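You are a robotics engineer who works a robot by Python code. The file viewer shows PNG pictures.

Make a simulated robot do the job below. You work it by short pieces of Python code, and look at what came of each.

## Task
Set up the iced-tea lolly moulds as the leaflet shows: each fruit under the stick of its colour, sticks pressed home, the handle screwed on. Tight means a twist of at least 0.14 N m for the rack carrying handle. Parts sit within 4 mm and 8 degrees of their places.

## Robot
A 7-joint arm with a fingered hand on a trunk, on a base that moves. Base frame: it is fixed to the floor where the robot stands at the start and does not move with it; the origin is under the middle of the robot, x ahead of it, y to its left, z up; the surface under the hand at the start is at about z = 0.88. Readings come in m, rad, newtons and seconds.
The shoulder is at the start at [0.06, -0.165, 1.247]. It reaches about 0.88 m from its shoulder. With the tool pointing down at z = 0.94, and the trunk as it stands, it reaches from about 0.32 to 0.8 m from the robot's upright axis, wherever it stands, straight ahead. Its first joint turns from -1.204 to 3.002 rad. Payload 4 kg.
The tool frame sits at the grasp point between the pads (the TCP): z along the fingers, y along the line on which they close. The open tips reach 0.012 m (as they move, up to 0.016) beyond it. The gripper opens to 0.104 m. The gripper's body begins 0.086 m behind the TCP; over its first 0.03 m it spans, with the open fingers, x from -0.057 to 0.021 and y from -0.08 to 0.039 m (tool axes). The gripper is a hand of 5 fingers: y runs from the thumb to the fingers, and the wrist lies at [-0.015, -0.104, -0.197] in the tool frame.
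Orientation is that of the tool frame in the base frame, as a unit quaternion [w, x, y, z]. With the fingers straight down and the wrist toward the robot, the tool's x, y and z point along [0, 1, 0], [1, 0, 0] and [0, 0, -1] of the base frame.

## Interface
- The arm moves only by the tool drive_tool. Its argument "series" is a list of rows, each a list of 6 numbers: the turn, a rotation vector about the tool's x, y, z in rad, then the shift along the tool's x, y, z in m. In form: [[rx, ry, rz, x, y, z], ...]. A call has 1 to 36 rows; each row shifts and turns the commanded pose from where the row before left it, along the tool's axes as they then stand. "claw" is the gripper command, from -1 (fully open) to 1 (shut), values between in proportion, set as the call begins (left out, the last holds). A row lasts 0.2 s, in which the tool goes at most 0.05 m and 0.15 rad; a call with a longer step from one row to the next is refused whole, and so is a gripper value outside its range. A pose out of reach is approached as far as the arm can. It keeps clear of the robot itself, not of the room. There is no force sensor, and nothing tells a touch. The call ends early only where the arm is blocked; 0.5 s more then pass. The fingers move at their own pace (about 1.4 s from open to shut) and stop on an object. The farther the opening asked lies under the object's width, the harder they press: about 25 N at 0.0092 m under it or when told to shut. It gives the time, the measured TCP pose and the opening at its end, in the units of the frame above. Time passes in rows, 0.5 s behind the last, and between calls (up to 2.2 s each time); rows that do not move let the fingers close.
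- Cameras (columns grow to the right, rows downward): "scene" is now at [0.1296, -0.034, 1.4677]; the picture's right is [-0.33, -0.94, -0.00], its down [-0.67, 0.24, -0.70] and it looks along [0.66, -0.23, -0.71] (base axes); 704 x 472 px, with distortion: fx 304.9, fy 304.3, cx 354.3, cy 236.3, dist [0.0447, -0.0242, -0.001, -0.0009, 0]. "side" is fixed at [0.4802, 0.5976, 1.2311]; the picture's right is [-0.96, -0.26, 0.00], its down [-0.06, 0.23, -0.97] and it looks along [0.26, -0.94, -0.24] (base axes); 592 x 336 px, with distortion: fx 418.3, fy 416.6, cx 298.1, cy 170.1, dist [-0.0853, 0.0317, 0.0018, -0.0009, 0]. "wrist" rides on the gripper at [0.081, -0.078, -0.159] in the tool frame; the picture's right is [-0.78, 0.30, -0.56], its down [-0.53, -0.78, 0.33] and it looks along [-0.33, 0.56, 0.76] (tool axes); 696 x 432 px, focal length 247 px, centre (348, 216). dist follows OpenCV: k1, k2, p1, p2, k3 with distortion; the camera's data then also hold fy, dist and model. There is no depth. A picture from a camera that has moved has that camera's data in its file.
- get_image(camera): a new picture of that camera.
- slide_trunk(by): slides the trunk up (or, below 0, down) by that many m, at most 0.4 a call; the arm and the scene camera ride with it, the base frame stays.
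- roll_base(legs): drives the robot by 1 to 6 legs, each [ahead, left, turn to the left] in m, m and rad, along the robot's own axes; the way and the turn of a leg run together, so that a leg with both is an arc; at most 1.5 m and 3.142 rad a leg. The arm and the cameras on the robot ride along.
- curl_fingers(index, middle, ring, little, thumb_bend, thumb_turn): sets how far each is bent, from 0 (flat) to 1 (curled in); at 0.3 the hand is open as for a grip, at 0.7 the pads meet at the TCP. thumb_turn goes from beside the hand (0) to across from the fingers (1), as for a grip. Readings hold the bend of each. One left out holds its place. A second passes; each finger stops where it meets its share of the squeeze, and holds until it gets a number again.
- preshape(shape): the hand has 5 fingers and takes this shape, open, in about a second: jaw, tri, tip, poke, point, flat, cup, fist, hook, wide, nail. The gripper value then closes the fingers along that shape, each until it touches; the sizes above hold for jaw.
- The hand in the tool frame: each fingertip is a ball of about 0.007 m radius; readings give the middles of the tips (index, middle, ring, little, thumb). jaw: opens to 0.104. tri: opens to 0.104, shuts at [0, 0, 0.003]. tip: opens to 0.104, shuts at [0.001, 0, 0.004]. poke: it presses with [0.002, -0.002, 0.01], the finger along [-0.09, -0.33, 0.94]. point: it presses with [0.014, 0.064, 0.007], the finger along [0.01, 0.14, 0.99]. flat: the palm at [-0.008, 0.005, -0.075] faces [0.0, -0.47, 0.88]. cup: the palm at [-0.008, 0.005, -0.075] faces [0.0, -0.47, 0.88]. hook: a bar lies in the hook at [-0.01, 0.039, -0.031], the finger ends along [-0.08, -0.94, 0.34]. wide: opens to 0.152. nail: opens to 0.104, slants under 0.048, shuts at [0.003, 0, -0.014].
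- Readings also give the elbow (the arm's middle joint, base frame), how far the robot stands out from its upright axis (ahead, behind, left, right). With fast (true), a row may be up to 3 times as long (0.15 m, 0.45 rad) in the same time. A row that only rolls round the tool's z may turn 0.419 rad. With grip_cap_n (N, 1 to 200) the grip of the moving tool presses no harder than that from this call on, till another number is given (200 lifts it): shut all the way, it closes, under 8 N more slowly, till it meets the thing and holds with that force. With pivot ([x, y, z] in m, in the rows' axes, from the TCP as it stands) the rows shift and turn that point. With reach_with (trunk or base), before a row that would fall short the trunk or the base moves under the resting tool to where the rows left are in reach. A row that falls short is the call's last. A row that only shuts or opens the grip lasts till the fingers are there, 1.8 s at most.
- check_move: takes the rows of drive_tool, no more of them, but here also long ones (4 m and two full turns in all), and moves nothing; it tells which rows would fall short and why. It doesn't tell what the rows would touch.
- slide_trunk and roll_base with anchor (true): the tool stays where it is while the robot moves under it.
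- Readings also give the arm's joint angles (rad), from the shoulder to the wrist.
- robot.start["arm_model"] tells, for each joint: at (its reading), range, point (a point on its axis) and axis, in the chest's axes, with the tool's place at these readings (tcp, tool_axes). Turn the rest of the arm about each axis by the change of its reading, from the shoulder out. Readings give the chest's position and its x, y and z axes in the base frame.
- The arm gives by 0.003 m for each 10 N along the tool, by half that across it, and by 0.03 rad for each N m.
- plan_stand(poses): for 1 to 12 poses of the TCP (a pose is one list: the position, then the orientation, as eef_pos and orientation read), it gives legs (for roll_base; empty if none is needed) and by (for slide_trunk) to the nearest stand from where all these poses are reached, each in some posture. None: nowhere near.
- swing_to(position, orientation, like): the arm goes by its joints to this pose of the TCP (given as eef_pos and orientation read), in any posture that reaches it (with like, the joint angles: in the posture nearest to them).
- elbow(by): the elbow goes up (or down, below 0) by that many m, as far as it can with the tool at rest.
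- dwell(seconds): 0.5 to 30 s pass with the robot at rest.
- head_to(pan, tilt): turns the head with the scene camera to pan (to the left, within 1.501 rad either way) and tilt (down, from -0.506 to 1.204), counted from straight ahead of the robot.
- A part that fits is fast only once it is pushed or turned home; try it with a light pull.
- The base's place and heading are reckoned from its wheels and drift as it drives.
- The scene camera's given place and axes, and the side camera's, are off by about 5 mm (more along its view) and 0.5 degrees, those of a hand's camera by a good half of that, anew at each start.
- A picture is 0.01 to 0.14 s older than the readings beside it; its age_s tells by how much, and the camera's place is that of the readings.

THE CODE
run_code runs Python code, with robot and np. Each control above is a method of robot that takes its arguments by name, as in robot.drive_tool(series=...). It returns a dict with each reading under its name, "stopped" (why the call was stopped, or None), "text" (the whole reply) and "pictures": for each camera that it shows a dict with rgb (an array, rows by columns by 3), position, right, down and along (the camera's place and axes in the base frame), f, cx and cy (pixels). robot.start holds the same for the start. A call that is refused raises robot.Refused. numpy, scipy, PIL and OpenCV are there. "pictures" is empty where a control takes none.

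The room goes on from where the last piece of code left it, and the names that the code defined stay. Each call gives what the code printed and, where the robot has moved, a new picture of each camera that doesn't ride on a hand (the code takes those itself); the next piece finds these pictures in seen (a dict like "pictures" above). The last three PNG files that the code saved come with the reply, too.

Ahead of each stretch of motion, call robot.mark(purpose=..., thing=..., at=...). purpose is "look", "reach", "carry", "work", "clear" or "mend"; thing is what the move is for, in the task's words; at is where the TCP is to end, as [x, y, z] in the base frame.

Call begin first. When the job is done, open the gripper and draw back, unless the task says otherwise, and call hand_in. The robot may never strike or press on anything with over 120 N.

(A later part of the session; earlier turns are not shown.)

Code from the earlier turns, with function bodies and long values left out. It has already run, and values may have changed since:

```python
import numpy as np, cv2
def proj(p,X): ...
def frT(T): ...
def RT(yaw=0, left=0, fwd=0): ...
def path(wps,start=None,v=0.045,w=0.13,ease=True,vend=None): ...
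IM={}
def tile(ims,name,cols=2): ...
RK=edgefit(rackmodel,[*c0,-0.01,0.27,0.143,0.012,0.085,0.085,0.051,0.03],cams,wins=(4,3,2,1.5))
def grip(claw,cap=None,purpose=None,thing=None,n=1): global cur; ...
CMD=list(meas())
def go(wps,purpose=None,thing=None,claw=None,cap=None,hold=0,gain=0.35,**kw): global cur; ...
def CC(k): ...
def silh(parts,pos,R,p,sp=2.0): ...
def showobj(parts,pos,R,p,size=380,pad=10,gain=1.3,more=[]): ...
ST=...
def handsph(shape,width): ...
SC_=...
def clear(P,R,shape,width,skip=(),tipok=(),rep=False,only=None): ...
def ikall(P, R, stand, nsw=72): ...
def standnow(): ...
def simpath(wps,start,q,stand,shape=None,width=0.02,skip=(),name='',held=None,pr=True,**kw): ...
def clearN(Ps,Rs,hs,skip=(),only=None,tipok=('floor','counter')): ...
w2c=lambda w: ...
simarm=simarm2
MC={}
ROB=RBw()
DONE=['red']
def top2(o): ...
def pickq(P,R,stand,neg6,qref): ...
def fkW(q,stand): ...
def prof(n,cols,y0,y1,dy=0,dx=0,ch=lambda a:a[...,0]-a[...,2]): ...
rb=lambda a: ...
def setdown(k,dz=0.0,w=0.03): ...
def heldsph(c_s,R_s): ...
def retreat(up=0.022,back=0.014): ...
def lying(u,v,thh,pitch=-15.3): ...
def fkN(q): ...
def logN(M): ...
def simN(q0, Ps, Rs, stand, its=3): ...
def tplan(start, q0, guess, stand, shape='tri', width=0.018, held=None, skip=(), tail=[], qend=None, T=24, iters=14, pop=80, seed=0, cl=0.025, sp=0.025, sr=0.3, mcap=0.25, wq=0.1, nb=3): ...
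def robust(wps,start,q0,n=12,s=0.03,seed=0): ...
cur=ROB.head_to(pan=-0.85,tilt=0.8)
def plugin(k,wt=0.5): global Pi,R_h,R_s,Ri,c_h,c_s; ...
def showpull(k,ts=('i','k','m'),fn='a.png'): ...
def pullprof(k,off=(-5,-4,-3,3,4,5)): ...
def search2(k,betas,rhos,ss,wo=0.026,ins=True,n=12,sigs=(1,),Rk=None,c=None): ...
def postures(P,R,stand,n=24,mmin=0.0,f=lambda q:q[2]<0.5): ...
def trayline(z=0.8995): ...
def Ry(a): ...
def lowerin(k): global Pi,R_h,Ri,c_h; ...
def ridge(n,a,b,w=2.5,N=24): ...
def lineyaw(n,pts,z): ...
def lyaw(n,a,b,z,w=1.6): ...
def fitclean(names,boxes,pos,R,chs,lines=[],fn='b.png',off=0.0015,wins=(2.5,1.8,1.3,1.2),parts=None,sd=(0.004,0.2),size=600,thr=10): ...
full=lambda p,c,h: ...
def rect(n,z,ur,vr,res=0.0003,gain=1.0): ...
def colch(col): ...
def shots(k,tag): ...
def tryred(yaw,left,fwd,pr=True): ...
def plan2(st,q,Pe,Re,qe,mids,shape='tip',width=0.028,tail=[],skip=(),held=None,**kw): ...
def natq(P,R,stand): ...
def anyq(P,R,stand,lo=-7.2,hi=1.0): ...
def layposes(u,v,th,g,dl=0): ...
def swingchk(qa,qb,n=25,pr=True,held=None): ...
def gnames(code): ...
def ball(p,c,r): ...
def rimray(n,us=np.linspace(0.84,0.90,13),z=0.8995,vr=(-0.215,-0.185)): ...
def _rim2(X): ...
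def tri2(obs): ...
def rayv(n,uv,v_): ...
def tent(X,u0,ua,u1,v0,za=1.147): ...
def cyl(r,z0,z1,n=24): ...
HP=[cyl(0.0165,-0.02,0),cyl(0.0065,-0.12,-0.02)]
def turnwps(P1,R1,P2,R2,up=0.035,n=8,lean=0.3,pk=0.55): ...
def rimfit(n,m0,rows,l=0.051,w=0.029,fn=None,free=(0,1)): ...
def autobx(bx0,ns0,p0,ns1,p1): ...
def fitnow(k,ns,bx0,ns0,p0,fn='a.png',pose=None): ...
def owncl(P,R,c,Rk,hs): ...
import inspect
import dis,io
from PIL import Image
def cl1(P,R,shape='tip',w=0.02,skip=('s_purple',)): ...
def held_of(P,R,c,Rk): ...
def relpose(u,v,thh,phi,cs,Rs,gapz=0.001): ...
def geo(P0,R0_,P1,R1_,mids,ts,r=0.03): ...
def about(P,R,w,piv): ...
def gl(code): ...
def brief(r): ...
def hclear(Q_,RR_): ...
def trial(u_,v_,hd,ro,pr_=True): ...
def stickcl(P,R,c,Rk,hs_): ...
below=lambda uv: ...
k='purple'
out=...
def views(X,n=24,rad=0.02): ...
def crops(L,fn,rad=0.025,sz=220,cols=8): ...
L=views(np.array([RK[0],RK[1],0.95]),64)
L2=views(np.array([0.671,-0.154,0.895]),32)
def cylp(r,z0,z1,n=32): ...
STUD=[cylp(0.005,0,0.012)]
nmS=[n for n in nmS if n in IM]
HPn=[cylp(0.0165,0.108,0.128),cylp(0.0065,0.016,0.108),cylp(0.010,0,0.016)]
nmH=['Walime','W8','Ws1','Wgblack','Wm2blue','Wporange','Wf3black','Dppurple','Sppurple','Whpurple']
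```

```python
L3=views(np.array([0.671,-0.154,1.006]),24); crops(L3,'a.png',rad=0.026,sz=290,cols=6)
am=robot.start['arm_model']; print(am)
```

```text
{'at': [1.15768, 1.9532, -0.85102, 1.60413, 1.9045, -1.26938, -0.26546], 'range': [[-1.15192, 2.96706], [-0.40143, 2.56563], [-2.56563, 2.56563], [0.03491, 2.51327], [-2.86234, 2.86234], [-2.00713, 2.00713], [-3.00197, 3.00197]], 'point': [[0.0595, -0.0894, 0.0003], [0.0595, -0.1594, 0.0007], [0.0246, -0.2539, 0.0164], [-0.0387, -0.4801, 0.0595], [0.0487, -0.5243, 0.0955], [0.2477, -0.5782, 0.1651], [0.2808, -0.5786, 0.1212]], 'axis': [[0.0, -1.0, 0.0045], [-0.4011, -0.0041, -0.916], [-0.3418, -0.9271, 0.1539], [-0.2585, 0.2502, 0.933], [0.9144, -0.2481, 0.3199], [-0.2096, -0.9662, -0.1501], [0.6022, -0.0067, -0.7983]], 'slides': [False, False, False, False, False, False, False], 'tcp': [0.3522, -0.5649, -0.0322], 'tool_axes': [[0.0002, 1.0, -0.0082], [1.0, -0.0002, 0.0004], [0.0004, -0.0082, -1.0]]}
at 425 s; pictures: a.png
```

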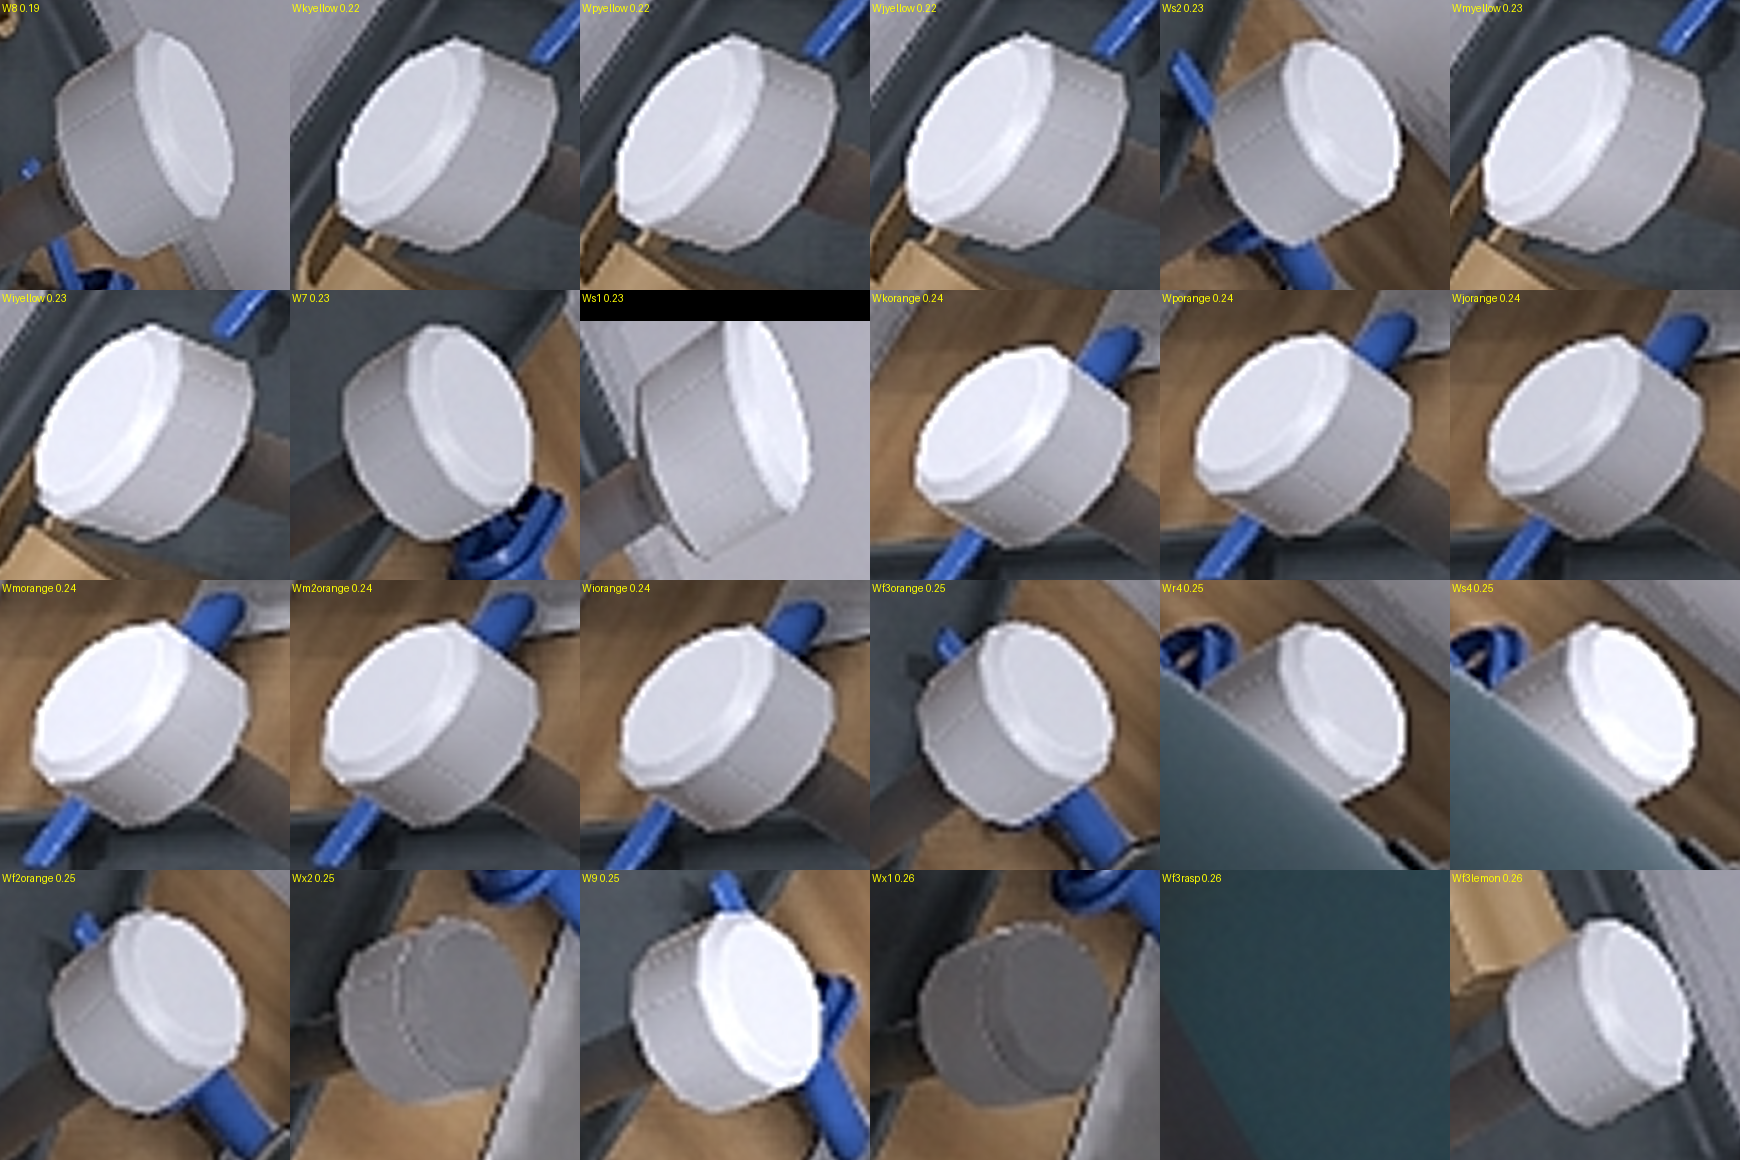

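```python
S=standnow(); print(S,cur['trunk travel left (down, up)'])
h_=handsph('tri',0.031); print(type(h_), (h_[0] if isinstance(h_,tuple) else h_)[:6].round(4))
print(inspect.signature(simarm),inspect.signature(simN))
Pst=np.array([RK[0],RK[1],1.066])
def sweep(q0,y0,y1,St,P=Pst,step=6):
    ys=np.arange(y0,y1+(1 if y1>y0 else -1)*0.1,step if y1>y0 else -step)
    wps=[(P,RT(y)) for y in ys[1:]]
    Q_=[P]*len(ys); RR_=[RT(y) for y in ys]
    o=simarm(Q_,RR_,q0,St)
    return ys,o
for dz in (0,0.08,0.15):
    St=S+[0,0,0,dz]
    for neg in (True,False):
        for qr in ([1.3,1.7,-1.8,1.8,0.7,-1.3,1.0],[0.3,1.9,-1.0,1.8,1.0,-1.3,0.5],[1.2,1.2,-0.8,1.8,0.5,-1.3,0.5]):
            qr=np.array(qr); 
            if not neg: qr=qr+[0,0,0,0,-np.pi,2.6,-np.pi]
            q0=pickq(Pst,RT(-55),St,neg,qr)
            ya,oa=sweep(q0,-55,125,St); yb,ob=sweep(q0,-55,-235,St)
            def lim(ys,o):
                bad=np.where((o[:,7]>0.0005)|(o[:,8]<0.12))[0]; i=bad[0]-1 if len(bad) else len(ys)-1
                return ys[i],o[i,:7].round(2)
            print(dz,neg,q0.round(2),'|',*lim(ya,oa),'|',*lim(yb,ob))
```

```text
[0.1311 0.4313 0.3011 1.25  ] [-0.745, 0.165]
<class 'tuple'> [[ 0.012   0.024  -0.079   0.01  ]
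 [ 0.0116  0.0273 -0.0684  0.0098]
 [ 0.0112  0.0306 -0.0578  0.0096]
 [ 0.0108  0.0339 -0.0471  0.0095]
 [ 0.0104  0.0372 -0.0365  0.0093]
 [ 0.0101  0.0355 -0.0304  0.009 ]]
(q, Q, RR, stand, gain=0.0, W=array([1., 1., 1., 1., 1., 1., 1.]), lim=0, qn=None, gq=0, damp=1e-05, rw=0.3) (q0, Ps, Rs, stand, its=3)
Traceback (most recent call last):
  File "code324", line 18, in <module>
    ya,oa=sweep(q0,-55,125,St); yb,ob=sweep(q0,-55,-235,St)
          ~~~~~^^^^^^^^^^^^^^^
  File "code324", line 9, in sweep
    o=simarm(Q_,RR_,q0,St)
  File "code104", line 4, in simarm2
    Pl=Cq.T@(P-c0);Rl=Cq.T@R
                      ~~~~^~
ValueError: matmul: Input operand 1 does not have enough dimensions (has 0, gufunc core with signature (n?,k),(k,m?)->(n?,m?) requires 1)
at 425 s; pictures: none, as the robot has not moved
```

```python
def sweep(q0,y0,y1,St,P=Pst,step=6):
    n=int(np.ceil(abs(y1-y0)/step)); ys=np.linspace(y0,y1,n+1)
    o=simarm(q0,[P]*len(ys),[RT(y) for y in ys],St)
    return ys,np.array(o)
def lim(ys,o):
    bad=np.where((o[:,7]>0.0005)|(o[:,8]<0.12))[0]; i=bad[0]-1 if len(bad) else len(ys)-1
    return round(ys[i]),o[i,:7].round(2)
for dz in (0,0.08,0.15):
    St=S+[0,0,0,dz]
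    for neg in (True,False):
        for qr in ([1.3,1.7,-1.8,1.8,0.7,-1.3,1.0],[0.3,1.9,-1.0,1.8,1.0,-1.3,0.5]):
            qr=np.array(qr); 
            if not neg: qr=qr+[0,0,0,0,-np.pi,2.6,-np.pi]
            q0=pickq(Pst,RT(-55),St,neg,qr)
            ya,oa=sweep(q0,-55,125,St); yb,ob=sweep(q0,-55,-235,St)
            print(dz,neg,q0.round(2),'|',*lim(ya,oa),'|',*lim(yb,ob))
```

```text
0 True [ 1.62  2.28 -1.55  1.88  1.06 -1.23  0.92] | 71 [ 1.83  1.9  -1.61  0.93  2.02 -1.87 -1.78] | -115 [ 1.61  1.99 -1.56  1.72  0.97 -1.89  1.93]
0 True [ 1.21  2.3  -1.45  1.88  1.19 -0.97  1.06] | 77 [ 1.62  1.86 -1.55  0.88  2.12 -1.88 -1.91] | -133 [ 1.11  1.93 -1.27  1.59  1.24 -1.87  2.25]
0 False [ 1.62  2.28 -1.55  1.88 -2.09  1.23 -2.22] | -31 [ 1.65  2.33 -1.55  1.79 -1.81  1.05 -2.8 ] | -115 [ 1.61  1.99 -1.56  1.72 -2.18  1.89 -1.22]
0 False [ 1.21  2.3  -1.45  1.88 -1.95  0.97 -2.08] | -31 [ 1.28  2.34 -1.5   1.79 -1.64  0.78 -2.75] | -133 [ 1.11  1.93 -1.27  1.59 -1.9   1.87 -0.89]
0.08 True [ 1.11  2.23 -1.65  1.86  1.01 -0.75  1.3 ] | 101 [ 1.7   1.7  -1.98  0.71  2.19 -1.88 -2.44] | -163 [ 1.21  1.75 -1.52  1.3   1.44 -1.87  2.67]
0.08 True [ 0.56  2.23 -1.48  1.86  0.96 -0.44  1.65] | 125 [ 0.07  1.66 -0.7   0.72 -0.84  1.88  0.28] | -181 [ 0.54  1.72 -1.01  1.13  1.73 -1.84  2.85]
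0.08 False [ 1.11  2.23 -1.65  1.86 -2.13  0.75 -1.84] | -25 [ 1.03  2.25 -1.69  1.73 -1.46  0.36 -2.88] | -163 [ 1.21  1.75 -1.52  1.3  -1.71  1.87 -0.47]
0.08 False [ 0.56  2.23 -1.48  1.86 -2.18  0.44 -1.49] | 35 [ 0.25  2.03 -1.54  1.24 -2.74 -1.03 -2.08] | -187 [ 0.54  1.7  -1.    1.07 -1.38  1.87 -0.23]
0.15 True [ 1.27  2.13 -1.9   1.79  0.8  -0.69  1.45] | 125 [ 0.33  1.49 -0.87  0.59 -0.99  1.85  0.24] | -181 [ 1.46  1.61 -1.98  1.05  1.67 -1.75  2.85]
0.15 True [ 0.34  2.07 -1.49  1.79  0.49 -0.37  2.22] | 125 [ 1.29  1.5  -2.07  0.59 -0.76  1.79  0.19] | -181 [ 0.25  1.62 -0.87  1.05  1.76 -1.7   2.84]
0.15 False [ 1.27  2.13 -1.9   1.79 -2.34  0.69 -1.7 ] | 47 [ 0.06  1.83 -1.46  1.04 -2.7  -1.15 -2.29] | -235 [ 1.3   1.5  -2.09  0.59 -0.76  1.79  0.19]
0.15 False [ 0.76  2.07 -1.68  1.79 -2.43  0.5  -1.33] | -13 [ 0.71  2.07 -1.78  1.59 -2.7  -0.19 -1.64] | -235 [ 0.81  1.5  -1.48  0.59 -0.87  1.81  0.21]
at 425 s; pictures: none, as the robot has not moved
```

```python
from scipy.spatial import ConvexHull
from scipy.ndimage import map_coordinates, gaussian_filter
from scipy.optimize import least_squares
def hull2(part,pos,R,p,sp=1.0):
    X=pos+part@R.T; uv=proj(p,frT(X)); h=ConvexHull(uv).vertices
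    return uv[h]
def sdpoly(poly,pts):
    a=poly; b=np.roll(poly,-1,0); e=b-a; n=np.c_[e[:,1],-e[:,0]]; n/=np.linalg.norm(n,axis=1,keepdims=True)+1e-12
    if ((poly.mean(0)-a)*n).sum(1).mean()>0: n=-n
    return ((pts[:,None,:]-a[None])*n[None]).sum(2).max(1)
def edgepts(poly,img,win=2.5,sp=0.8,thr=12,ok=None):
    a=poly; b=np.roll(poly,-1,0); out=[]
    L_=np.linalg.norm(b-a,axis=1); cum=np.r_[0,np.cumsum(L_)]
    for s in np.arange(0,cum[-1],sp):
        i=min(np.searchsorted(cum,s,'right')-1,len(a)-1); t=(s-cum[i])/max(L_[i],1e-9); q=a[i]+t*(b[i]-a[i]); e=(b[i]-a[i])/max(L_[i],1e-9); n=np.array([e[1],-e[0]])
        if (poly.mean(0)-q)@n>0: n=-n
        if ok is not None and not ok(q): continue
        ss=np.arange(-win-0.5,win+0.51,0.1); pts=q+ss[:,None]*n
        if pts[:,0].min()<0 or pts[:,1].min()<0 or pts[:,0].max()>img.shape[1]-1 or pts[:,1].max()>img.shape[0]-1: continue
        v=map_coordinates(img,[pts[:,1],pts[:,0]],order=1); gr=v[:-10]-v[10:]; j=gr.argmax()
        if gr[j]>thr and 0<j<len(gr)-1: out.append(q+ss[j+5]*n)
    return np.array(out).reshape(-1,2)
def lumi(n): return gaussian_filter(CC(n)['rgb'].astype(float).mean(2),0.4)
# stud
def studparts(r,H): return np.vstack([cylp(r,0,H-0.001),cylp(r-0.001,H,H)])
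nm=['Ws1','Wf3lemon','Wf2lemon','Wf3black','Wh1','Wf2lime','Wr1']
x=np.r_[0.004,0.011,np.zeros(2*len(nm))]
for it in range(3):
    E=[edgepts(hull2(studparts(x[0],x[1]),np.array([RK[0]+x[2+2*i],RK[1]+x[3+2*i],0.9436]),np.eye(3),CC(n)),-lumi(n),win=2.5-0.5*it,thr=15) for i,n in enumerate(nm)]
    f=lambda x:np.concatenate([sdpoly(hull2(studparts(x[0],x[1]),np.array([RK[0]+x[2+2*i],RK[1]+x[3+2*i],0.9436]),np.eye(3),CC(n)),E[i]) for i,n in enumerate(nm)])
    x=least_squares(f,x,x_scale=0.001,loss='soft_l1',f_scale=0.3).x
print('stud r,H',x[:2]*1000,'offsets',(x[2:].reshape(-1,2)*1000).round(1))
rS,HS_=x[0],x[1]
# knob
nm=['Wkyellow','Wpyellow','Wporange','Wiorange','W7','W9','Wf3orange','Whpurple','Wppurple','Wm2blue','Wgblack']
x=np.r_[0.0155,0.110,0.127,np.zeros(2*len(nm))]
def kn(x): return np.vstack([cylp(x[0],x[1],x[2]-0.0015),cylp(x[0]-0.003,x[2],x[2])])
for it in range(3):
    E=[edgepts(hull2(kn(x),np.array([0.671+x[3+2*i],-0.154+x[4+2*i],0.8866]),np.eye(3),CC(n)),lumi(n),win=3-0.7*it,thr=25) for i,n in enumerate(nm)]
    f=lambda x:np.concatenate([sdpoly(hull2(kn(x),np.array([0.671+x[3+2*i],-0.154+x[4+2*i],0.8866]),np.eye(3),CC(n)),E[i]) for i,n in enumerate(nm) if len(E[i])]+[x[3:]/0.004])
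    x=least_squares(f,x,x_scale=0.001,loss='soft_l1',f_scale=0.3).x
print('knob r,z0,z1',x[:3]*1000,'offsets',dict(zip(nm,(x[3:].reshape(-1,2)*1000).round(1).tolist())))
xk=x.copy()
```

```text
stud r,H [ 3.8463 12.5866] offsets [[-0.1 -0.2]
 [ 0.1 -1.3]
 [ 0.3 -0. ]
 [-1.2 -1.5]
 [-0.1 -0.8]
 [-0.6  0. ]
 [ 0.1 -0.4]]
knob r,z0,z1 [ 15.5176 110.8343 130.0128] offsets {'Wkyellow': [-3.8, -1.2], 'Wpyellow': [-0.4, -0.7], 'Wporange': [0.2, -0.4], 'Wiorange': [-1.1, 0.4], 'W7': [1.0, -1.0], 'W9': [0.9, -0.5], 'Wf3orange': [0.2, -0.2], 'Whpurple': [1.0, -0.6], 'Wppurple': [-1.0, -0.7], 'Wm2blue': [2.5, 4.0], 'Wgblack': [0.9, -2.7]}
at 425 s; pictures: none, as the robot has not moved
```

```python
HC=np.array([0.6712,-0.1545,0.8866]); ZK=1.006
st=(CMD[0].copy(),CMD[1].copy()); qn=np.array(cur['joint angles'])
rt=retreat(0.018,0.028); rt=[(rt[0][0],rt[0][1])]
o1=simpath(rt,st,qn,S,shape='tip',width=0.028,name='retreat')
DZ=0.08
S_old=S.copy(); S=S_old+[0,0,0,DZ]
st1=(o1[0][0]+[0,0,DZ],o1[0][1]); q1=o1[1]
for yaw in (-40,-10,20):
    Rh=RT(yaw); Phv=np.array([HC[0],HC[1],1.065])
    qe=pickq(Phv,Rh,S,True,np.array([1.2,1.9,-1.65,1.4,1.4,-1.0,0.4])); print(yaw,qe.round(2), {a:round(float(b)) for a,b in list(clear(np.array([HC[0],HC[1],ZK+0.0035]),Rh,'tri',0.05,skip=('handle',),rep=True).items())[:3]})
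    res=plan2(st1,q1,Phv,Rh,qe,[(0.47,-0.19,1.13),(0.55,-0.15,1.13),(0.63,-0.15,1.10)],shape='tip',width=0.028)
    Wt=[(w[0],w[1]) for w in res]
    o2=simpath(Wt,st1,q1,S,shape='tip',width=0.028,name='transit',w=0.145)
    globals()['Wh%d'%(yaw+40)]=Wt
    Pk=np.array([HC[0],HC[1],ZK+0.0035]); Pup=np.array([RK[0],RK[1],ZK+0.0035+0.0570+0.012+0.012])
    w=[(Pk,Rh),(Pk+[0,0,0.15],RT(yaw+10),0.03),((Pk+Pup)/2*[1,1,0]+[0,0,1.175],RT(yaw*0.55+90*0.45),0.03),(Pup+[0,0,0.075],RT(85),0.02),(Pup,RT(90))]
    o3=simpath(w,o2[0],o2[1],S,shape='tri',width=0.031,skip=('handle',),name='carry')
    ys,oo=sweep(o3[1],90,-190,S); print('   ',lim(ys,oo),'min|q6|',np.abs(oo[:,5]).min().round(2))
S=S_old
```

```text
retreat    rows 1 ikerr 0.0mm jm 0.43 arm 0.181 body 0.172 dq 0.06 q [ 0.35  1.95 -2.14  1.69 -0.83 -1.36 -1.36] E [ 0.28 -0.02  1.35] {'s_purple': 4.5, 'cups': 28.2, 's_blue': 39.4}
-40 [ 1.18  1.81 -1.52  1.4   1.23 -0.76  0.84] {'gleaf': 70, 's_orange': 80, 'bench': 81}
tplan cost 1.111 qend [ 1.21  1.81 -1.54  1.4   1.23 -0.77  0.84] margin 0.44 path [[0.461, -0.229, 1.12], [0.493, -0.223, 1.12], [0.533, -0.207, 1.113], [0.571, -0.195, 1.107], [0.606, -0.184, 1.09], [0.632, -0.17, 1.076], [0.653, -0.16, 1.069], [0.671, -0.154, 1.065]]
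transit    rows 34 ikerr 0.0mm jm 0.43 arm 0.149 body 0.163 dq 0.13 q [ 1.22  1.81 -1.55  1.4   1.23 -0.77  0.84] E [ 0.28 -0.04  1.35] {'s_blue': 22.9, 'handle': 38.4, 's_orange': 38.6}
carry      rows 25 ikerr 0.7mm jm 0.02 arm 0.133 body 0.171 dq 0.21 q [ 1.53  1.77 -1.75  0.78  2.23 -1.84 -2.24] E [ 0.29 -0.04  1.33] {'s_orange': 62.0, 's_blue': 62.1, 'gleaf': 74.4}
    (-53, array([-0.19,  2.31, -1.31,  1.85,  2.65,  0.21,  0.34])) min|q6| 0.03
-10 [ 1.22  1.81 -1.57  1.24  1.9  -0.64 -0.21] {'s_orange': 71, 'bench': 72, 'legs': 72}
tplan cost 1.061 qend [ 1.25  1.81 -1.6   1.24  1.89 -0.64 -0.21] margin 0.47 path [[0.458, -0.228, 1.117], [0.486, -0.22, 1.114], [0.525, -0.203, 1.108], [0.561, -0.194, 1.101], [0.598, -0.183, 1.085], [0.631, -0.169, 1.071], [0.655, -0.159, 1.066], [0.671, -0.155, 1.065]]
transit    rows 32 ikerr 0.0mm jm 0.44 arm 0.146 body 0.164 dq 0.12 q [ 1.26  1.81 -1.6   1.24  1.89 -0.64 -0.21] E [ 0.28 -0.04  1.35] {'s_blue': 21.5, 'handle': 32.8, 's_orange': 35.1}
carry      rows 21 ikerr 0.0mm jm 0.04 arm 0.133 body 0.177 dq 0.18 q [ 1.45  1.77 -1.71  0.78  2.27 -1.83 -2.25] E [ 0.29 -0.04  1.33] {'s_orange': 62.0, 's_blue': 62.1, 'gleaf': 74.6}
    (-47, array([-0.  ,  2.28, -1.37,  1.84,  2.7 ,  0.17,  0.1 ])) min|q6| 0.03
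20 [ 1.36  1.69 -1.68  0.91  2.38 -0.97 -1.11] {'leaflet': 58, 'bench': 70, 'legs': 70}
tplan cost 1.016 qend [ 1.35  1.69 -1.69  0.91  2.4  -0.96 -1.12] margin 0.46 path [[0.452, -0.228, 1.119], [0.476, -0.22, 1.119], [0.512, -0.2, 1.114], [0.546, -0.189, 1.108], [0.583, -0.177, 1.091], [0.618, -0.165, 1.076], [0.647, -0.157, 1.069], [0.671, -0.154, 1.065]]
transit    rows 29 ikerr 0.0mm jm 0.45 arm 0.127 body 0.169 dq 0.14 q [ 1.35  1.69 -1.69  0.91  2.4  -0.96 -1.12] E [ 0.32 -0.03  1.33] {'s_blue': 21.3, 'handle': 35.3, 's_orange': 44.3}
carry      rows 17 ikerr 0.0mm jm 0.03 arm 0.096 body 0.179 dq 0.18 q [ 1.51  1.77 -1.74  0.78  2.25 -1.84 -2.24] E [ 0.29 -0.04  1.33] {'leaflet': 58.2, 's_orange': 62.0, 's_blue': 62.1}
    (-53, array([-0.17,  2.31, -1.31,  1.85,  2.71,  0.21,  0.28])) min|q6| 0.03
at 425 s; pictures: none, as the robot has not moved
```

```python
Pst=np.array([RK[0],RK[1],1.072])
for DZ in (0,0.02,0.04,0.06):
    S=S_old+[0,0,0,DZ]
    for q1r in (1.2,1.5,1.8,2.1):
        d=ikall(Pst,RT(-55),S,144); Qa=d[0] if isinstance(d,tuple) else d
        Qa=Qa[(Qa[:,5]<0)&(Qa[:,2]<0)&(Qa[:,1]>1.2)&(Qa[:,4]>0)]
        q0=Qa[np.abs(Qa[:,0]-q1r).argmin()][:7]
        ya,oa=sweep(q0,-55,125,S,P=Pst,step=4); yb,ob=sweep(q0,-55,-235,S,P=Pst,step=4)
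        print(DZ,q0.round(2),'|',*lim(ya,oa),'|',*lim(yb,ob),'range',lim(ya,oa)[0]-lim(yb,ob)[0],'min|q6| %.2f'%np.abs(oa[:,5]).min())
S=S_old
```

```text
Traceback (most recent call last):
  File "code328", line 6, in <module>
    Qa=Qa[(Qa[:,5]<0)&(Qa[:,2]<0)&(Qa[:,1]>1.2)&(Qa[:,4]>0)]
           ~~^^^^^
IndexError: invalid index to scalar variable.
at 425 s; pictures: none, as the robot has not moved
```

```python
S=S_old.copy()
d=ikall(Pst,RT(-55),S,144); print([np.shape(x) for x in d])
for DZ in (0,0.02,0.04,0.06):
    St=S_old+[0,0,0,DZ]
    d=ikall(Pst,RT(-55),St,144); Qa0=[x for x in d if np.ndim(x)==2 and np.shape(x)[1]==7][0]
    for q1r in (1.2,1.5,1.8,2.1):
        Qa=Qa0[(Qa0[:,5]<0)&(Qa0[:,2]<0)&(Qa0[:,1]>1.2)&(Qa0[:,4]>0)]
        q0=Qa[np.abs(Qa[:,0]-q1r).argmin()][:7]
        ya,oa=sweep(q0,-55,125,St,P=Pst,step=4); yb,ob=sweep(q0,-55,-235,St,P=Pst,step=4)
        print(DZ,q0.round(2),'|',*lim(ya,oa),'|',*lim(yb,ob),'range',lim(ya,oa)[0]-lim(yb,ob)[0],'min|q6| %.2f'%np.abs(oa[:,5]).min())
```

```text
[(), (576, 7), (576, 3)]
0 [ 1.21  2.31 -1.44  1.88  1.2  -0.98  1.05] | 73 [ 1.63  1.88 -1.53  0.91  2.12 -1.85 -1.83] | -131 [ 1.09  1.94 -1.25  1.6   1.24 -1.86  2.22] range 204 min|q6| 0.80
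0 [ 1.52  2.29 -1.5   1.88  1.1  -1.18  0.95] | 69 [ 1.77  1.91 -1.57  0.94  2.04 -1.85 -1.74] | -115 [ 1.47  1.99 -1.47  1.72  1.02 -1.85  1.95] range 184 min|q6| 1.00
0 [ 1.78  2.28 -1.56  1.88  1.01 -1.33  0.86] | 65 [ 1.92  1.93 -1.6   0.98  1.95 -1.86 -1.65] | -103 [ 1.77  2.05 -1.62  1.79  0.86 -1.85  1.69] range 168 min|q6| 1.16
0 [ 2.09  2.29 -1.64  1.88  0.88 -1.51  0.73] | 57 [ 2.13  1.99 -1.62  1.05  1.81 -1.87 -1.49] | -91 [ 2.12  2.14 -1.75  1.84  0.69 -1.86  1.37] range 148 min|q6| 1.36
0.02 [ 1.21  2.3  -1.49  1.88  1.16 -0.94  1.09] | 77 [ 1.65  1.86 -1.61  0.88  2.13 -1.85 -1.93] | -135 [ 1.15  1.91 -1.32  1.57  1.24 -1.86  2.29] range 212 min|q6| 0.73
0.02 [ 1.52  2.29 -1.56  1.88  1.07 -1.13  0.98] | 77 [ 1.79  1.86 -1.66  0.88  2.05 -1.89 -1.91] | -119 [ 1.52  1.97 -1.55  1.69  1.02 -1.85  2.03] range 196 min|q6| 0.93
0.02 [ 1.78  2.29 -1.62  1.88  0.98 -1.29  0.88] | 69 [ 1.94  1.92 -1.68  0.95  1.97 -1.86 -1.75] | -107 [ 1.81  2.04 -1.7   1.77  0.85 -1.85  1.77] range 176 min|q6| 1.10
0.02 [ 2.09  2.31 -1.69  1.88  0.86 -1.46  0.75] | 61 [ 2.13  1.98 -1.69  1.02  1.84 -1.86 -1.59] | -95 [ 2.14  2.14 -1.82  1.83  0.66 -1.86  1.45] range 156 min|q6| 1.29
0.04 [ 1.22  2.28 -1.55  1.87  1.11 -0.9   1.13] | 85 [ 1.67  1.81 -1.71  0.82  2.13 -1.88 -2.09] | -139 [ 1.2   1.88 -1.41  1.54  1.25 -1.86  2.36] range 224 min|q6| 0.65
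0.04 [ 1.48  2.28 -1.61  1.87  1.05 -1.05  1.03] | 81 [ 1.79  1.84 -1.75  0.85  2.08 -1.87 -2.01] | -127 [ 1.5   1.93 -1.6   1.63  1.07 -1.87  2.17] range 208 min|q6| 0.83
0.04 [ 1.79  2.3  -1.68  1.87  0.95 -1.24  0.9 ] | 77 [ 1.95  1.87 -1.78  0.88  1.99 -1.88 -1.92] | -111 [ 1.85  2.03 -1.78  1.74  0.85 -1.86  1.86] range 188 min|q6| 1.03
0.04 [ 2.09  2.33 -1.74  1.87  0.84 -1.41  0.76] | 69 [ 2.14  1.94 -1.79  0.94  1.87 -1.88 -1.75] | -99 [ 2.18  2.14 -1.9   1.81  0.64 -1.87  1.53] range 168 min|q6| 1.23
0.06 [ 1.22  2.26 -1.61  1.87  1.06 -0.86  1.18] | 89 [ 1.7   1.78 -1.82  0.79  2.15 -1.87 -2.19] | -147 [ 1.25  1.83 -1.49  1.46  1.29 -1.87  2.47] range 236 min|q6| 0.57
0.06 [ 1.48  2.27 -1.68  1.87  1.01 -1.01  1.07] | 85 [ 1.82  1.81 -1.85  0.81  2.1  -1.86 -2.11] | -135 [ 1.56  1.88 -1.69  1.56  1.11 -1.89  2.29] range 220 min|q6| 0.75
0.06 [ 1.79  2.3  -1.74  1.87  0.92 -1.19  0.93] | 81 [ 1.98  1.85 -1.89  0.84  2.01 -1.87 -2.02] | -115 [ 1.9   2.01 -1.87  1.71  0.84 -1.86  1.94] range 196 min|q6| 0.96
0.06 [ 2.09  2.34 -1.8   1.87  0.82 -1.35  0.78] | 73 [ 2.15  1.92 -1.88  0.9   1.89 -1.87 -1.86] | -103 [ 2.21  2.14 -1.98  1.78  0.62 -1.87  1.61] range 176 min|q6| 1.16
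at 425 s; pictures: none, as the robot has not moved
```

```python
S=standnow()
rt=retreat(0.022,0.026)
o1=simpath(rt,st,qn,S,shape='tip',width=0.028,name='retreat')
st1,q1=o1[0],o1[1]
for yaw in (-25,0):
    Rh=RT(yaw); Phv=np.array([HC[0],HC[1],1.062])
    qe=pickq(Phv,Rh,S,True,np.array([1.1,1.9,-1.45,1.4,1.6,-0.8,0.3])); print(yaw,qe.round(2))
    res=plan2(st1,q1,Phv,Rh,qe,[(0.45,-0.21,1.10),(0.55,-0.17,1.12),(0.63,-0.15,1.10)],shape='tip',width=0.028,cl=0.03)
    Wt=rt+[(w[0],w[1]) for w in res]
    o2=simpath(Wt,st,qn,S,shape='tip',width=0.028,name='transit',w=0.146,skip=('s_purple',))
    _,Q_,RR_=path(Wt,w=0.146); Q_=np.array(Q_); RR_=np.array(RR_); hsP=handsph('tip',0.028)
    print({kk:round(1000*float(clearN(Q_,RR_,hsP,only=[kk]).min())) for kk in SC_ if kk not in('floor','counter','wall','rings','legs','rim','rim2','packet')},(1000*clearN(Q_,RR_,hsP,only=['s_purple']))[:10].round())
    globals()['Wh%d'%(yaw+40)]=Wt
    Pk=np.array([HC[0],HC[1],ZK+0.0035]); Pup=np.array([RK[0],RK[1],ZK+0.0035+0.0570+0.012+0.008])
    w=[(Pk,Rh),(Pk+[0,0,0.12],RT(yaw+3),0.04),(np.array([0.575,RK[1],1.168]),RT(yaw*0.7+64*0.3),0.02),(np.array([RK[0],RK[1],1.166]),RT(40),0.015),(Pup,RT(64))]
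    o3=simpath(w,o2[0],o2[1],S,shape='tri',width=0.031,skip=('handle',),name='carry')
    ys,oo=sweep(o3[1],64,-190,S,P=Pst,step=4); print('   ',lim(ys,oo),'min|q6|',np.abs(oo[:,5]).min().round(2))
```

```text
retreat    rows 4 ikerr 0.0mm jm 0.44 arm 0.156 body 0.171 dq 0.02 q [ 0.35  1.97 -2.13  1.7  -0.83 -1.35 -1.36] E [ 0.28 -0.02  1.36] {'s_purple': 3.3, 'cups': 22.0, 'rack': 33.0}
-25 [ 1.11  1.88 -1.28  1.36  1.55 -0.83  0.31]
tplan cost 1.164 qend [ 1.16  1.87 -1.31  1.36  1.53 -0.84  0.31] margin 0.28 path [[0.449, -0.234, 1.085], [0.467, -0.229, 1.112], [0.517, -0.215, 1.121], [0.564, -0.198, 1.114], [0.6, -0.178, 1.093], [0.632, -0.161, 1.075], [0.656, -0.154, 1.066], [0.671, -0.154, 1.062]]
transit    rows 36 ikerr 0.0mm jm 0.28 arm 0.148 body 0.142 dq 0.14 q [ 1.16  1.87 -1.31  1.36  1.53 -0.84  0.31] E [ 0.26 -0.04  1.29] {'cups': 22.1, 's_blue': 26.1, 'rack': 33.7}
{'bench': 125, 'rack': 39, 'cups': 25, 'handle': 35, 'leaflet': 47, 'gleaf': 96, 'shelf': 141, 's_yellow': 66, 's_red': 71, 's_orange': 51, 's_green': 64, 's_purple': 4, 's_blue': 26} [ 4. 11. 16. 19. 25. 32. 38. 41. 41. 41.]
carry      rows 21 ikerr 0.0mm jm 0.24 arm 0.150 body 0.161 dq 0.15 q [ 1.55  1.94 -1.45  0.98  2.17 -1.76 -1.68] E [ 0.23 -0.04  1.26] {'s_orange': 53.7, 's_blue': 58.5, 's_red': 77.9}
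    (-154, array([ 0.64,  1.91, -0.96,  1.4 ,  1.53, -1.88,  2.53])) min|q6| 0.63
0 [ 1.22  1.83 -1.35  1.17  1.96 -0.91 -0.45]
tplan cost 1.126 qend [ 1.21  1.83 -1.35  1.17  1.98 -0.9  -0.46] margin 0.29 path [[0.45, -0.232, 1.091], [0.47, -0.224, 1.117], [0.523, -0.207, 1.12], [0.571, -0.188, 1.108], [0.607, -0.168, 1.089], [0.634, -0.154, 1.075], [0.655, -0.15, 1.068], [0.671, -0.154, 1.062]]
transit    rows 34 ikerr 0.0mm jm 0.29 arm 0.145 body 0.144 dq 0.14 q [ 1.21  1.83 -1.34  1.17  1.98 -0.9  -0.46] E [ 0.27 -0.04  1.28] {'cups': 21.9, 's_blue': 26.7, 'rack': 33.6}
{'bench': 122, 'rack': 39, 'cups': 25, 'handle': 35, 'leaflet': 47, 'gleaf': 90, 'shelf': 135, 's_yellow': 66, 's_red': 59, 's_orange': 43, 's_green': 61, 's_purple': 4, 's_blue': 27} [ 4. 11. 16. 20. 29. 39. 45. 45. 46. 48.]
carry      rows 21 ikerr 0.0mm jm 0.26 arm 0.123 body 0.164 dq 0.15 q [ 1.48  1.94 -1.44  0.98  2.21 -1.74 -1.7 ] E [ 0.23 -0.04  1.26] {'s_orange': 53.7, 's_blue': 58.5, 'gleaf': 71.8}
    (-182, array([ 0.17,  1.92, -0.72,  1.14,  1.92, -1.87,  2.8 ])) min|q6| 0.47
at 425 s; pictures: none, as the robot has not moved
```

```python
robust(Wh15,st,qn)
go(Wh15,'reach','rack carrying handle',w=0.146)
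cur=ROB.preshape(shape='tri'); brief(cur); print(cur['fingertips'])
nsA,Pt,Rt=shots('handle','a')
HPn=[np.vstack([cylp(0.0155,0.111,0.127),cylp(0.0125,0.1287,0.1287)]),cylp(0.006,0.016,0.111),cylp(0.0095,0,0.016)]
tile([showobj(HPn,HC,np.eye(3),CC(n),size=600,pad=15,gain=1.3) for n in nsA],'a.png',cols=3)
Image.fromarray(IM[nsA[0]]['rgb']).resize((1392,864),Image.LANCZOS).save('b.png')
```

```text
robust q range [ 1.1   1.86 -1.33  1.34  1.51 -0.86  0.29  0.27] [ 1.19  1.88 -1.27  1.38  1.57 -0.82  0.34  0.29]
t 432.4 stop None P [ 0.6713 -0.1538  1.0611] w 0.0280 q [ 1.13  1.89 -1.28  1.39  1.52 -0.84  0.34]
  err mm [ 0.2  0.4 -1. ] deg [-0.03  0.02 -0.24] rows 36  eef-cam [-0.2  0.6  0.3]
t 433.3 stop None P [ 0.6725 -0.1533  1.0613] w 0.0924 q [ 1.13  1.89 -1.28  1.39  1.52 -0.84  0.34]
[[0.0083, 0.0573, 0.0028], [-0.0105, 0.0539, 0.0039], [-0.0252, -0.0071, -0.0555], [-0.0366, -0.0087, -0.0618], [-0.0006, -0.0578, 0.002]]
at 434 s; pictures: scene, side, a.png, b.png
```

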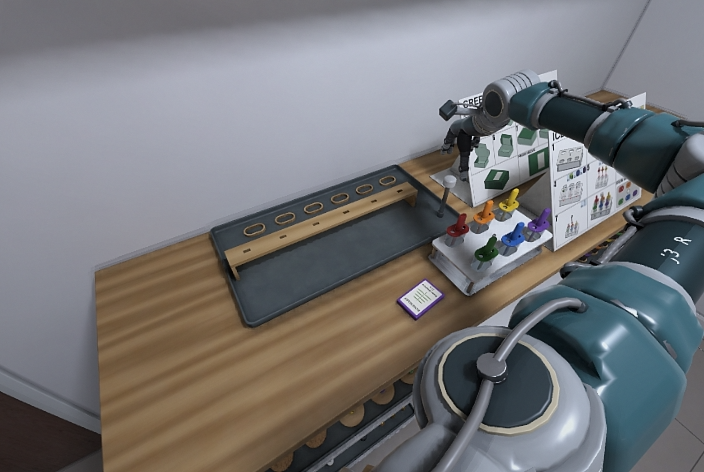

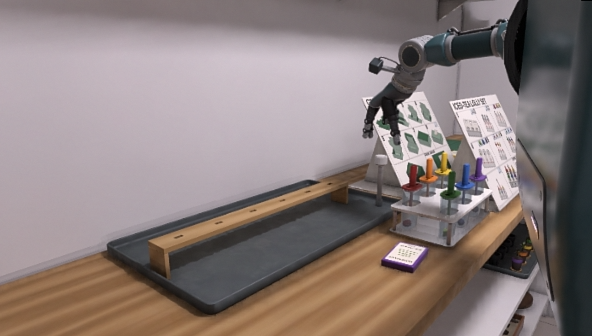

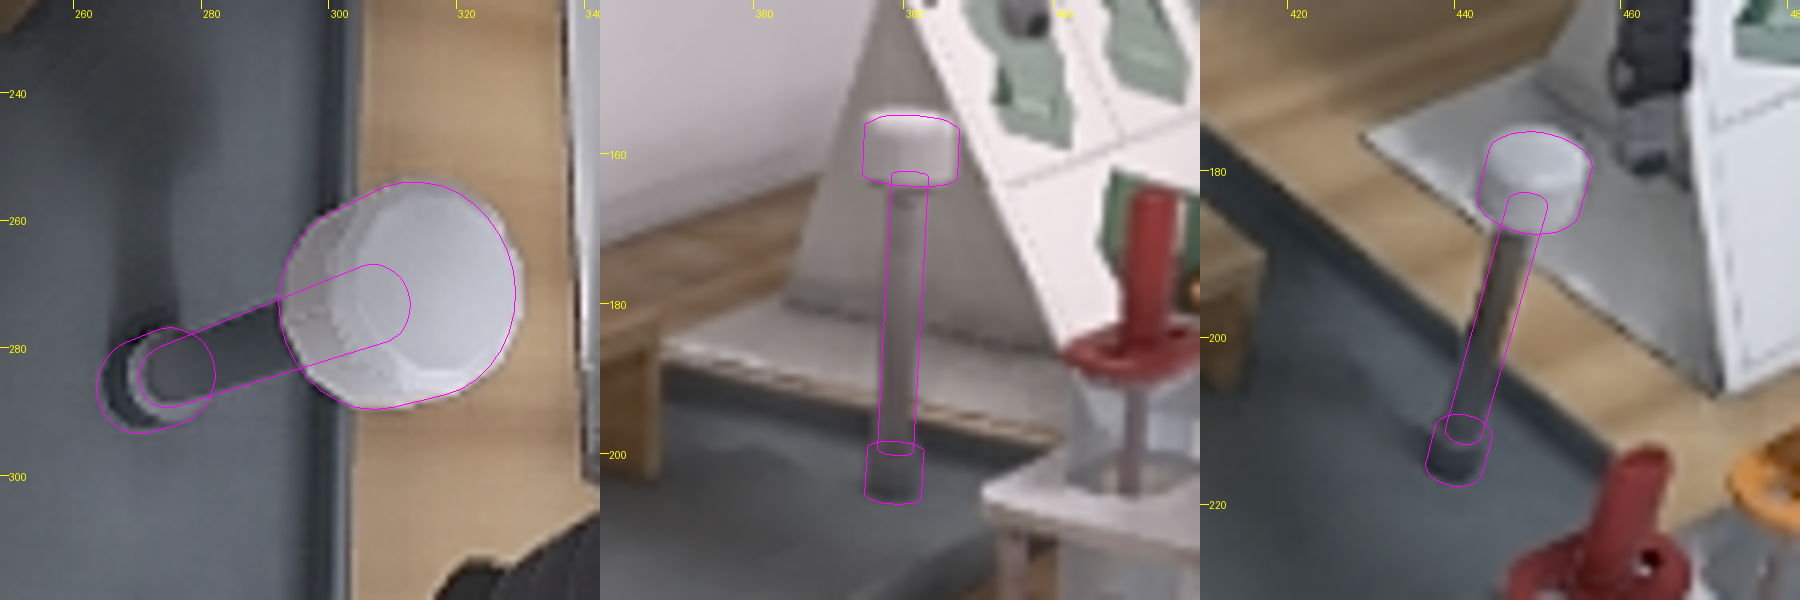

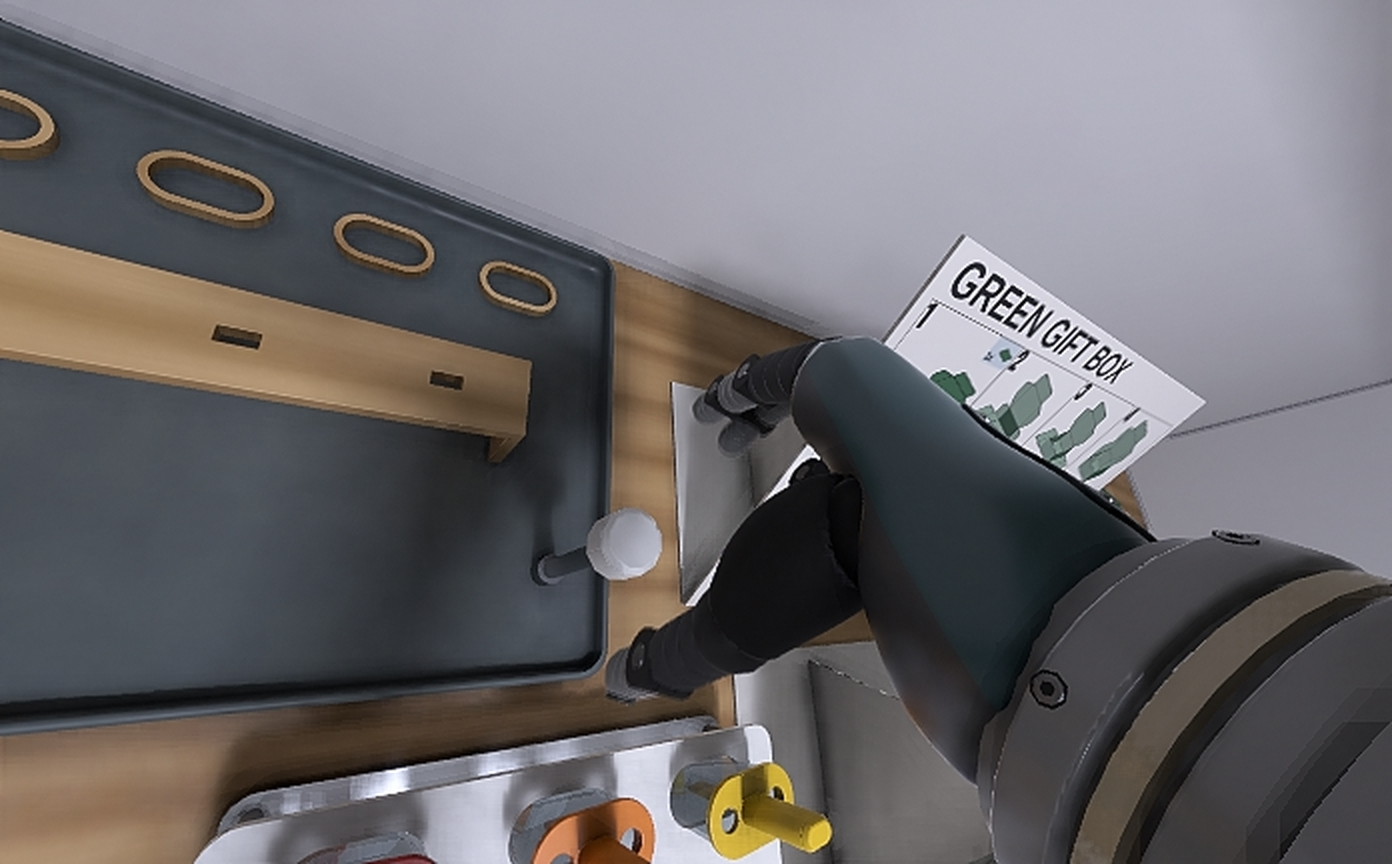

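```python
def knob(r=0.0155,z0=0.111,z1=0.1295): return np.vstack([cylp(r,z0,z1-0.002),cylp(r-0.003,z1,z1)])
def satn(n):
    a=CC(n)['rgb'].astype(float); return gaussian_filter(a[...,2]*1.0-0.5*np.abs(a[...,0]-a[...,2]),0.4)
def fitknob(n,pos,R=np.eye(3),ok=None,free=(0,1),win=3,thr=15,img=None,part=None):
    p=CC(n); x=np.zeros(len(free)); img=satn(n) if img is None else img; part=knob() if part is None else part
    def P_(x):
        d=np.zeros(3); d[list(free)]=x; return pos+d
    for w_ in (win,2,1.5):
        E=edgepts(hull2(part,P_(x),R,p),img,win=w_,thr=thr,ok=ok)
        o=least_squares(lambda x:sdpoly(hull2(part,P_(x),R,p),E),x,x_scale=0.001,loss='soft_l1',f_scale=0.3); x=o.x
    print(n,'n',len(E),'med %.2f mean %.2f'%(np.median(np.abs(o.fun)),o.fun.mean()),(x*1000).round(1))
    return P_(x)
p1=fitknob(nsA[0],HC); p2=fitknob(nsA[0],HC,free=(0,1,2)); print(p1,p2)
for w_ in (0.045,0.031):
    h_=handsph('tri',w_); X=h_[0]; print(w_,X[h_[1]==0].round(4) if (h_[1]==0).sum()<8 else X[X[:,2]>-0.012].round(4))
print(w2c(0.048))
```

```text
Wahandle n 144 med 0.30 mean 0.25 [ 0.2 -0.8]
Wahandle n 146 med 0.20 mean -0.01 [-0.3  0.7  3.1]
[ 0.6714 -0.1553  0.8866] [ 0.6709 -0.1538  0.8897]
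0.045 [[ 0.0093  0.0345 -0.0081  0.0079]
 [ 0.0092  0.033  -0.0041  0.0076]
 [ 0.0091  0.0315 -0.      0.0073]
 [ 0.009   0.03    0.004   0.007 ]
 [-0.0089  0.0345 -0.0081  0.0079]
 [-0.0089  0.033  -0.0041  0.0076]
 [-0.009   0.0315 -0.      0.0073]
 [-0.009   0.03    0.004   0.007 ]
 [ 0.0008 -0.0346 -0.008   0.0083]
 [ 0.0004 -0.0325 -0.0025  0.0078]
 [ 0.     -0.0305  0.003   0.0073]]
0.031 [[ 0.0093  0.0284 -0.008   0.0079]
 [ 0.0092  0.0266 -0.004   0.0076]
 [ 0.0091  0.0248  0.      0.0073]
 [ 0.009   0.023   0.004   0.007 ]
 [-0.0089  0.0284 -0.008   0.0079]
 [-0.0089  0.0266 -0.004   0.0076]
 [-0.009   0.0248  0.      0.0073]
 [-0.009   0.023   0.004   0.007 ]
 [ 0.0008 -0.0286 -0.008   0.0083]
 [ 0.0004 -0.0261 -0.0025  0.0078]
 [ 0.     -0.0235  0.003   0.0073]]
0.07692307692307687
at 434 s; pictures: none, as the robot has not moved
```

```python
HC=np.array([0.6712,-0.1548,0.8866]); Rh=RT(-25)
Pk=np.array([HC[0],HC[1],1.0062])-Rh@[0,0.0011,0.0033]
go([(Pk+[0,0,0.02],Rh,0.005),(Pk,Rh)],'reach','rack carrying handle',claw=w2c(0.046),v=0.022)
nsB,Pt,Rt=shots('handle','b'); print(cur['fingertips'])
tile([showobj(HPn,HC,np.eye(3),CC(n),size=600,pad=15,gain=1.3) for n in nsB],'a.png',cols=3)
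print(Rt.T@(HC+[0,0,0.1196]-Pt)*1000)
```

```text
t 437.5 stop None P [ 0.6716 -0.1537  1.0089] w 0.0457 q [ 1.09  1.87 -1.41  1.39  1.53 -0.69  0.38]
  err mm [ 0.8  0.1 -0.9] deg [-0.09  0.09  0.05] rows 9  eef-cam [1.2 1.  0.7]
[[0.0086, 0.0298, 0.0043], [-0.0096, 0.0289, 0.004], [-0.0252, -0.0071, -0.0555], [-0.0366, -0.0087, -0.0618], [0.0007, -0.0308, 0.0025]]
[-0.3185  0.6346  2.6664]
at 438 s; pictures: scene, side, a.png
```

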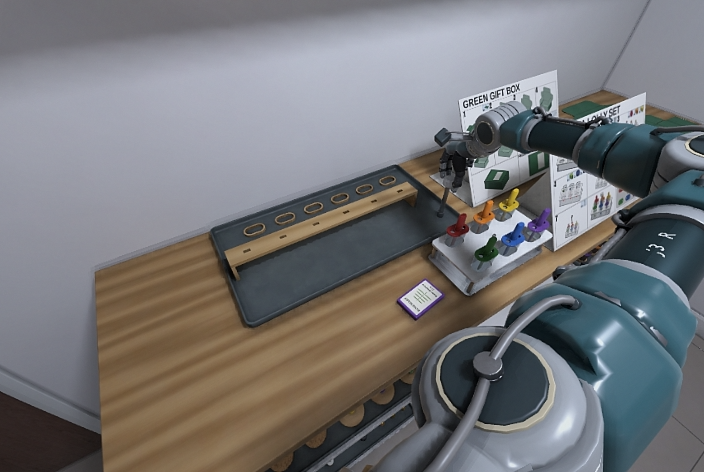

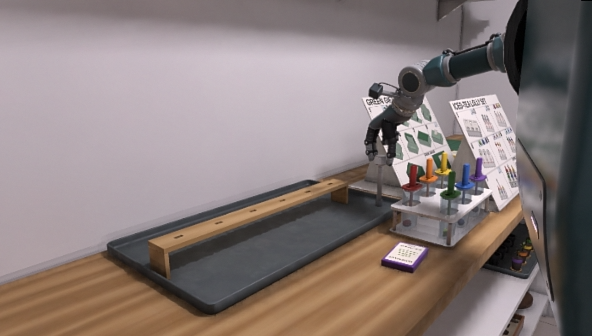

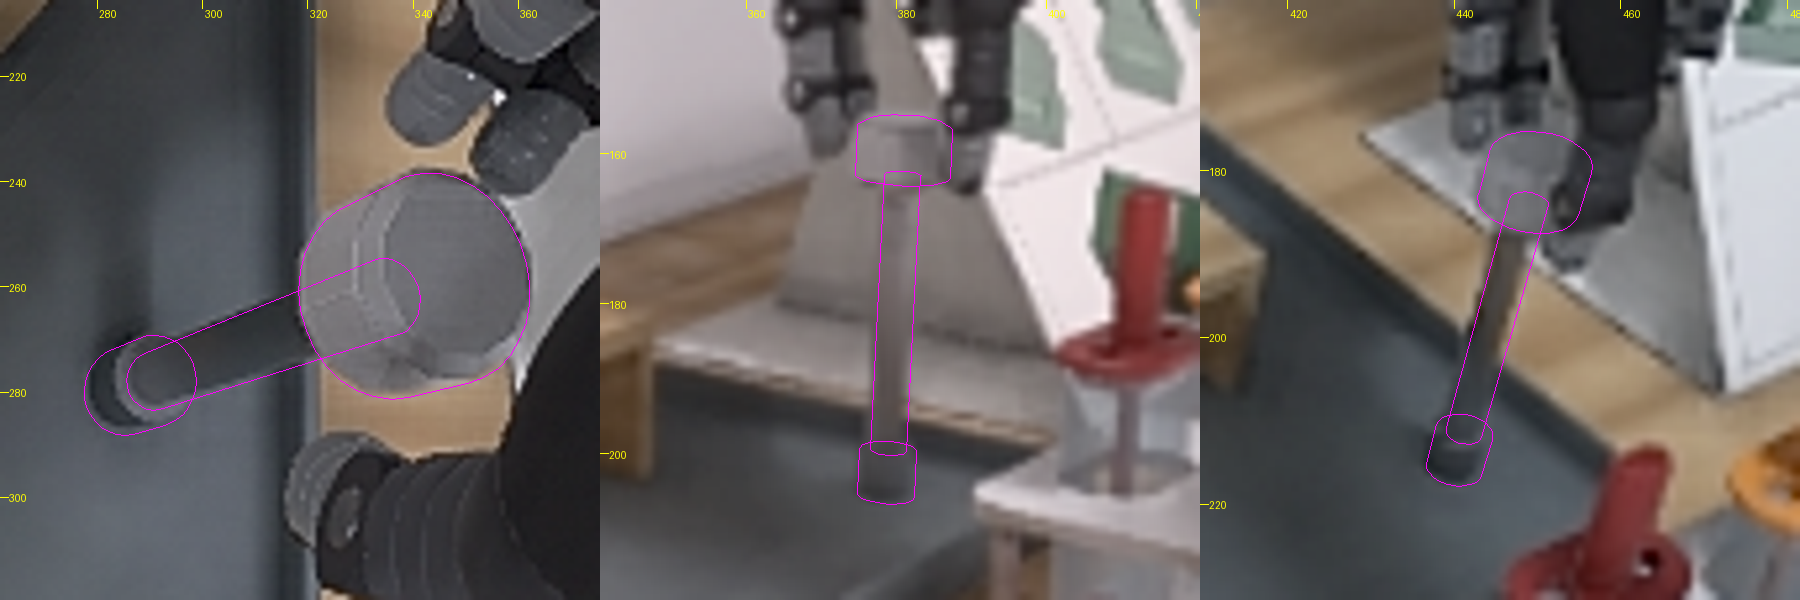

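```python
grip(1,12,'reach','rack carrying handle')
nsC,Pt,Rt=shots('handle','c'); print(cur['fingertips'])
tile([showobj(HPn,HC,np.eye(3),CC(n),size=600,pad=15,gain=1.5) for n in nsC],'a.png',cols=3)
print(Rt.T@(HC+[0,0,0.1196]-Pt)*1000)
```

```text
t 438.8 stop None P [ 0.6713 -0.1533  1.0091] w 0.0234 q [ 1.09  1.87 -1.41  1.39  1.52 -0.69  0.38]
  tips [[0.0094, 0.0172, 0.0055], [-0.0091, 0.0186, 0.0033], [-0.0256, -0.0076, -0.0561], [-0.0359, -0.0092, -0.0622], [0.0006, -0.022, 0.0027]] [0.62, 0.61, 0.95, 0.97, 0.6, 1.0]
[[0.0094, 0.0172, 0.0055], [-0.0091, 0.0186, 0.0033], [-0.0256, -0.0076, -0.0561], [-0.0359, -0.0092, -0.0622], [0.0006, -0.022, 0.0027]]
[-0.4422  0.845   2.773 ]
at 439 s; pictures: scene, side, a.png
```

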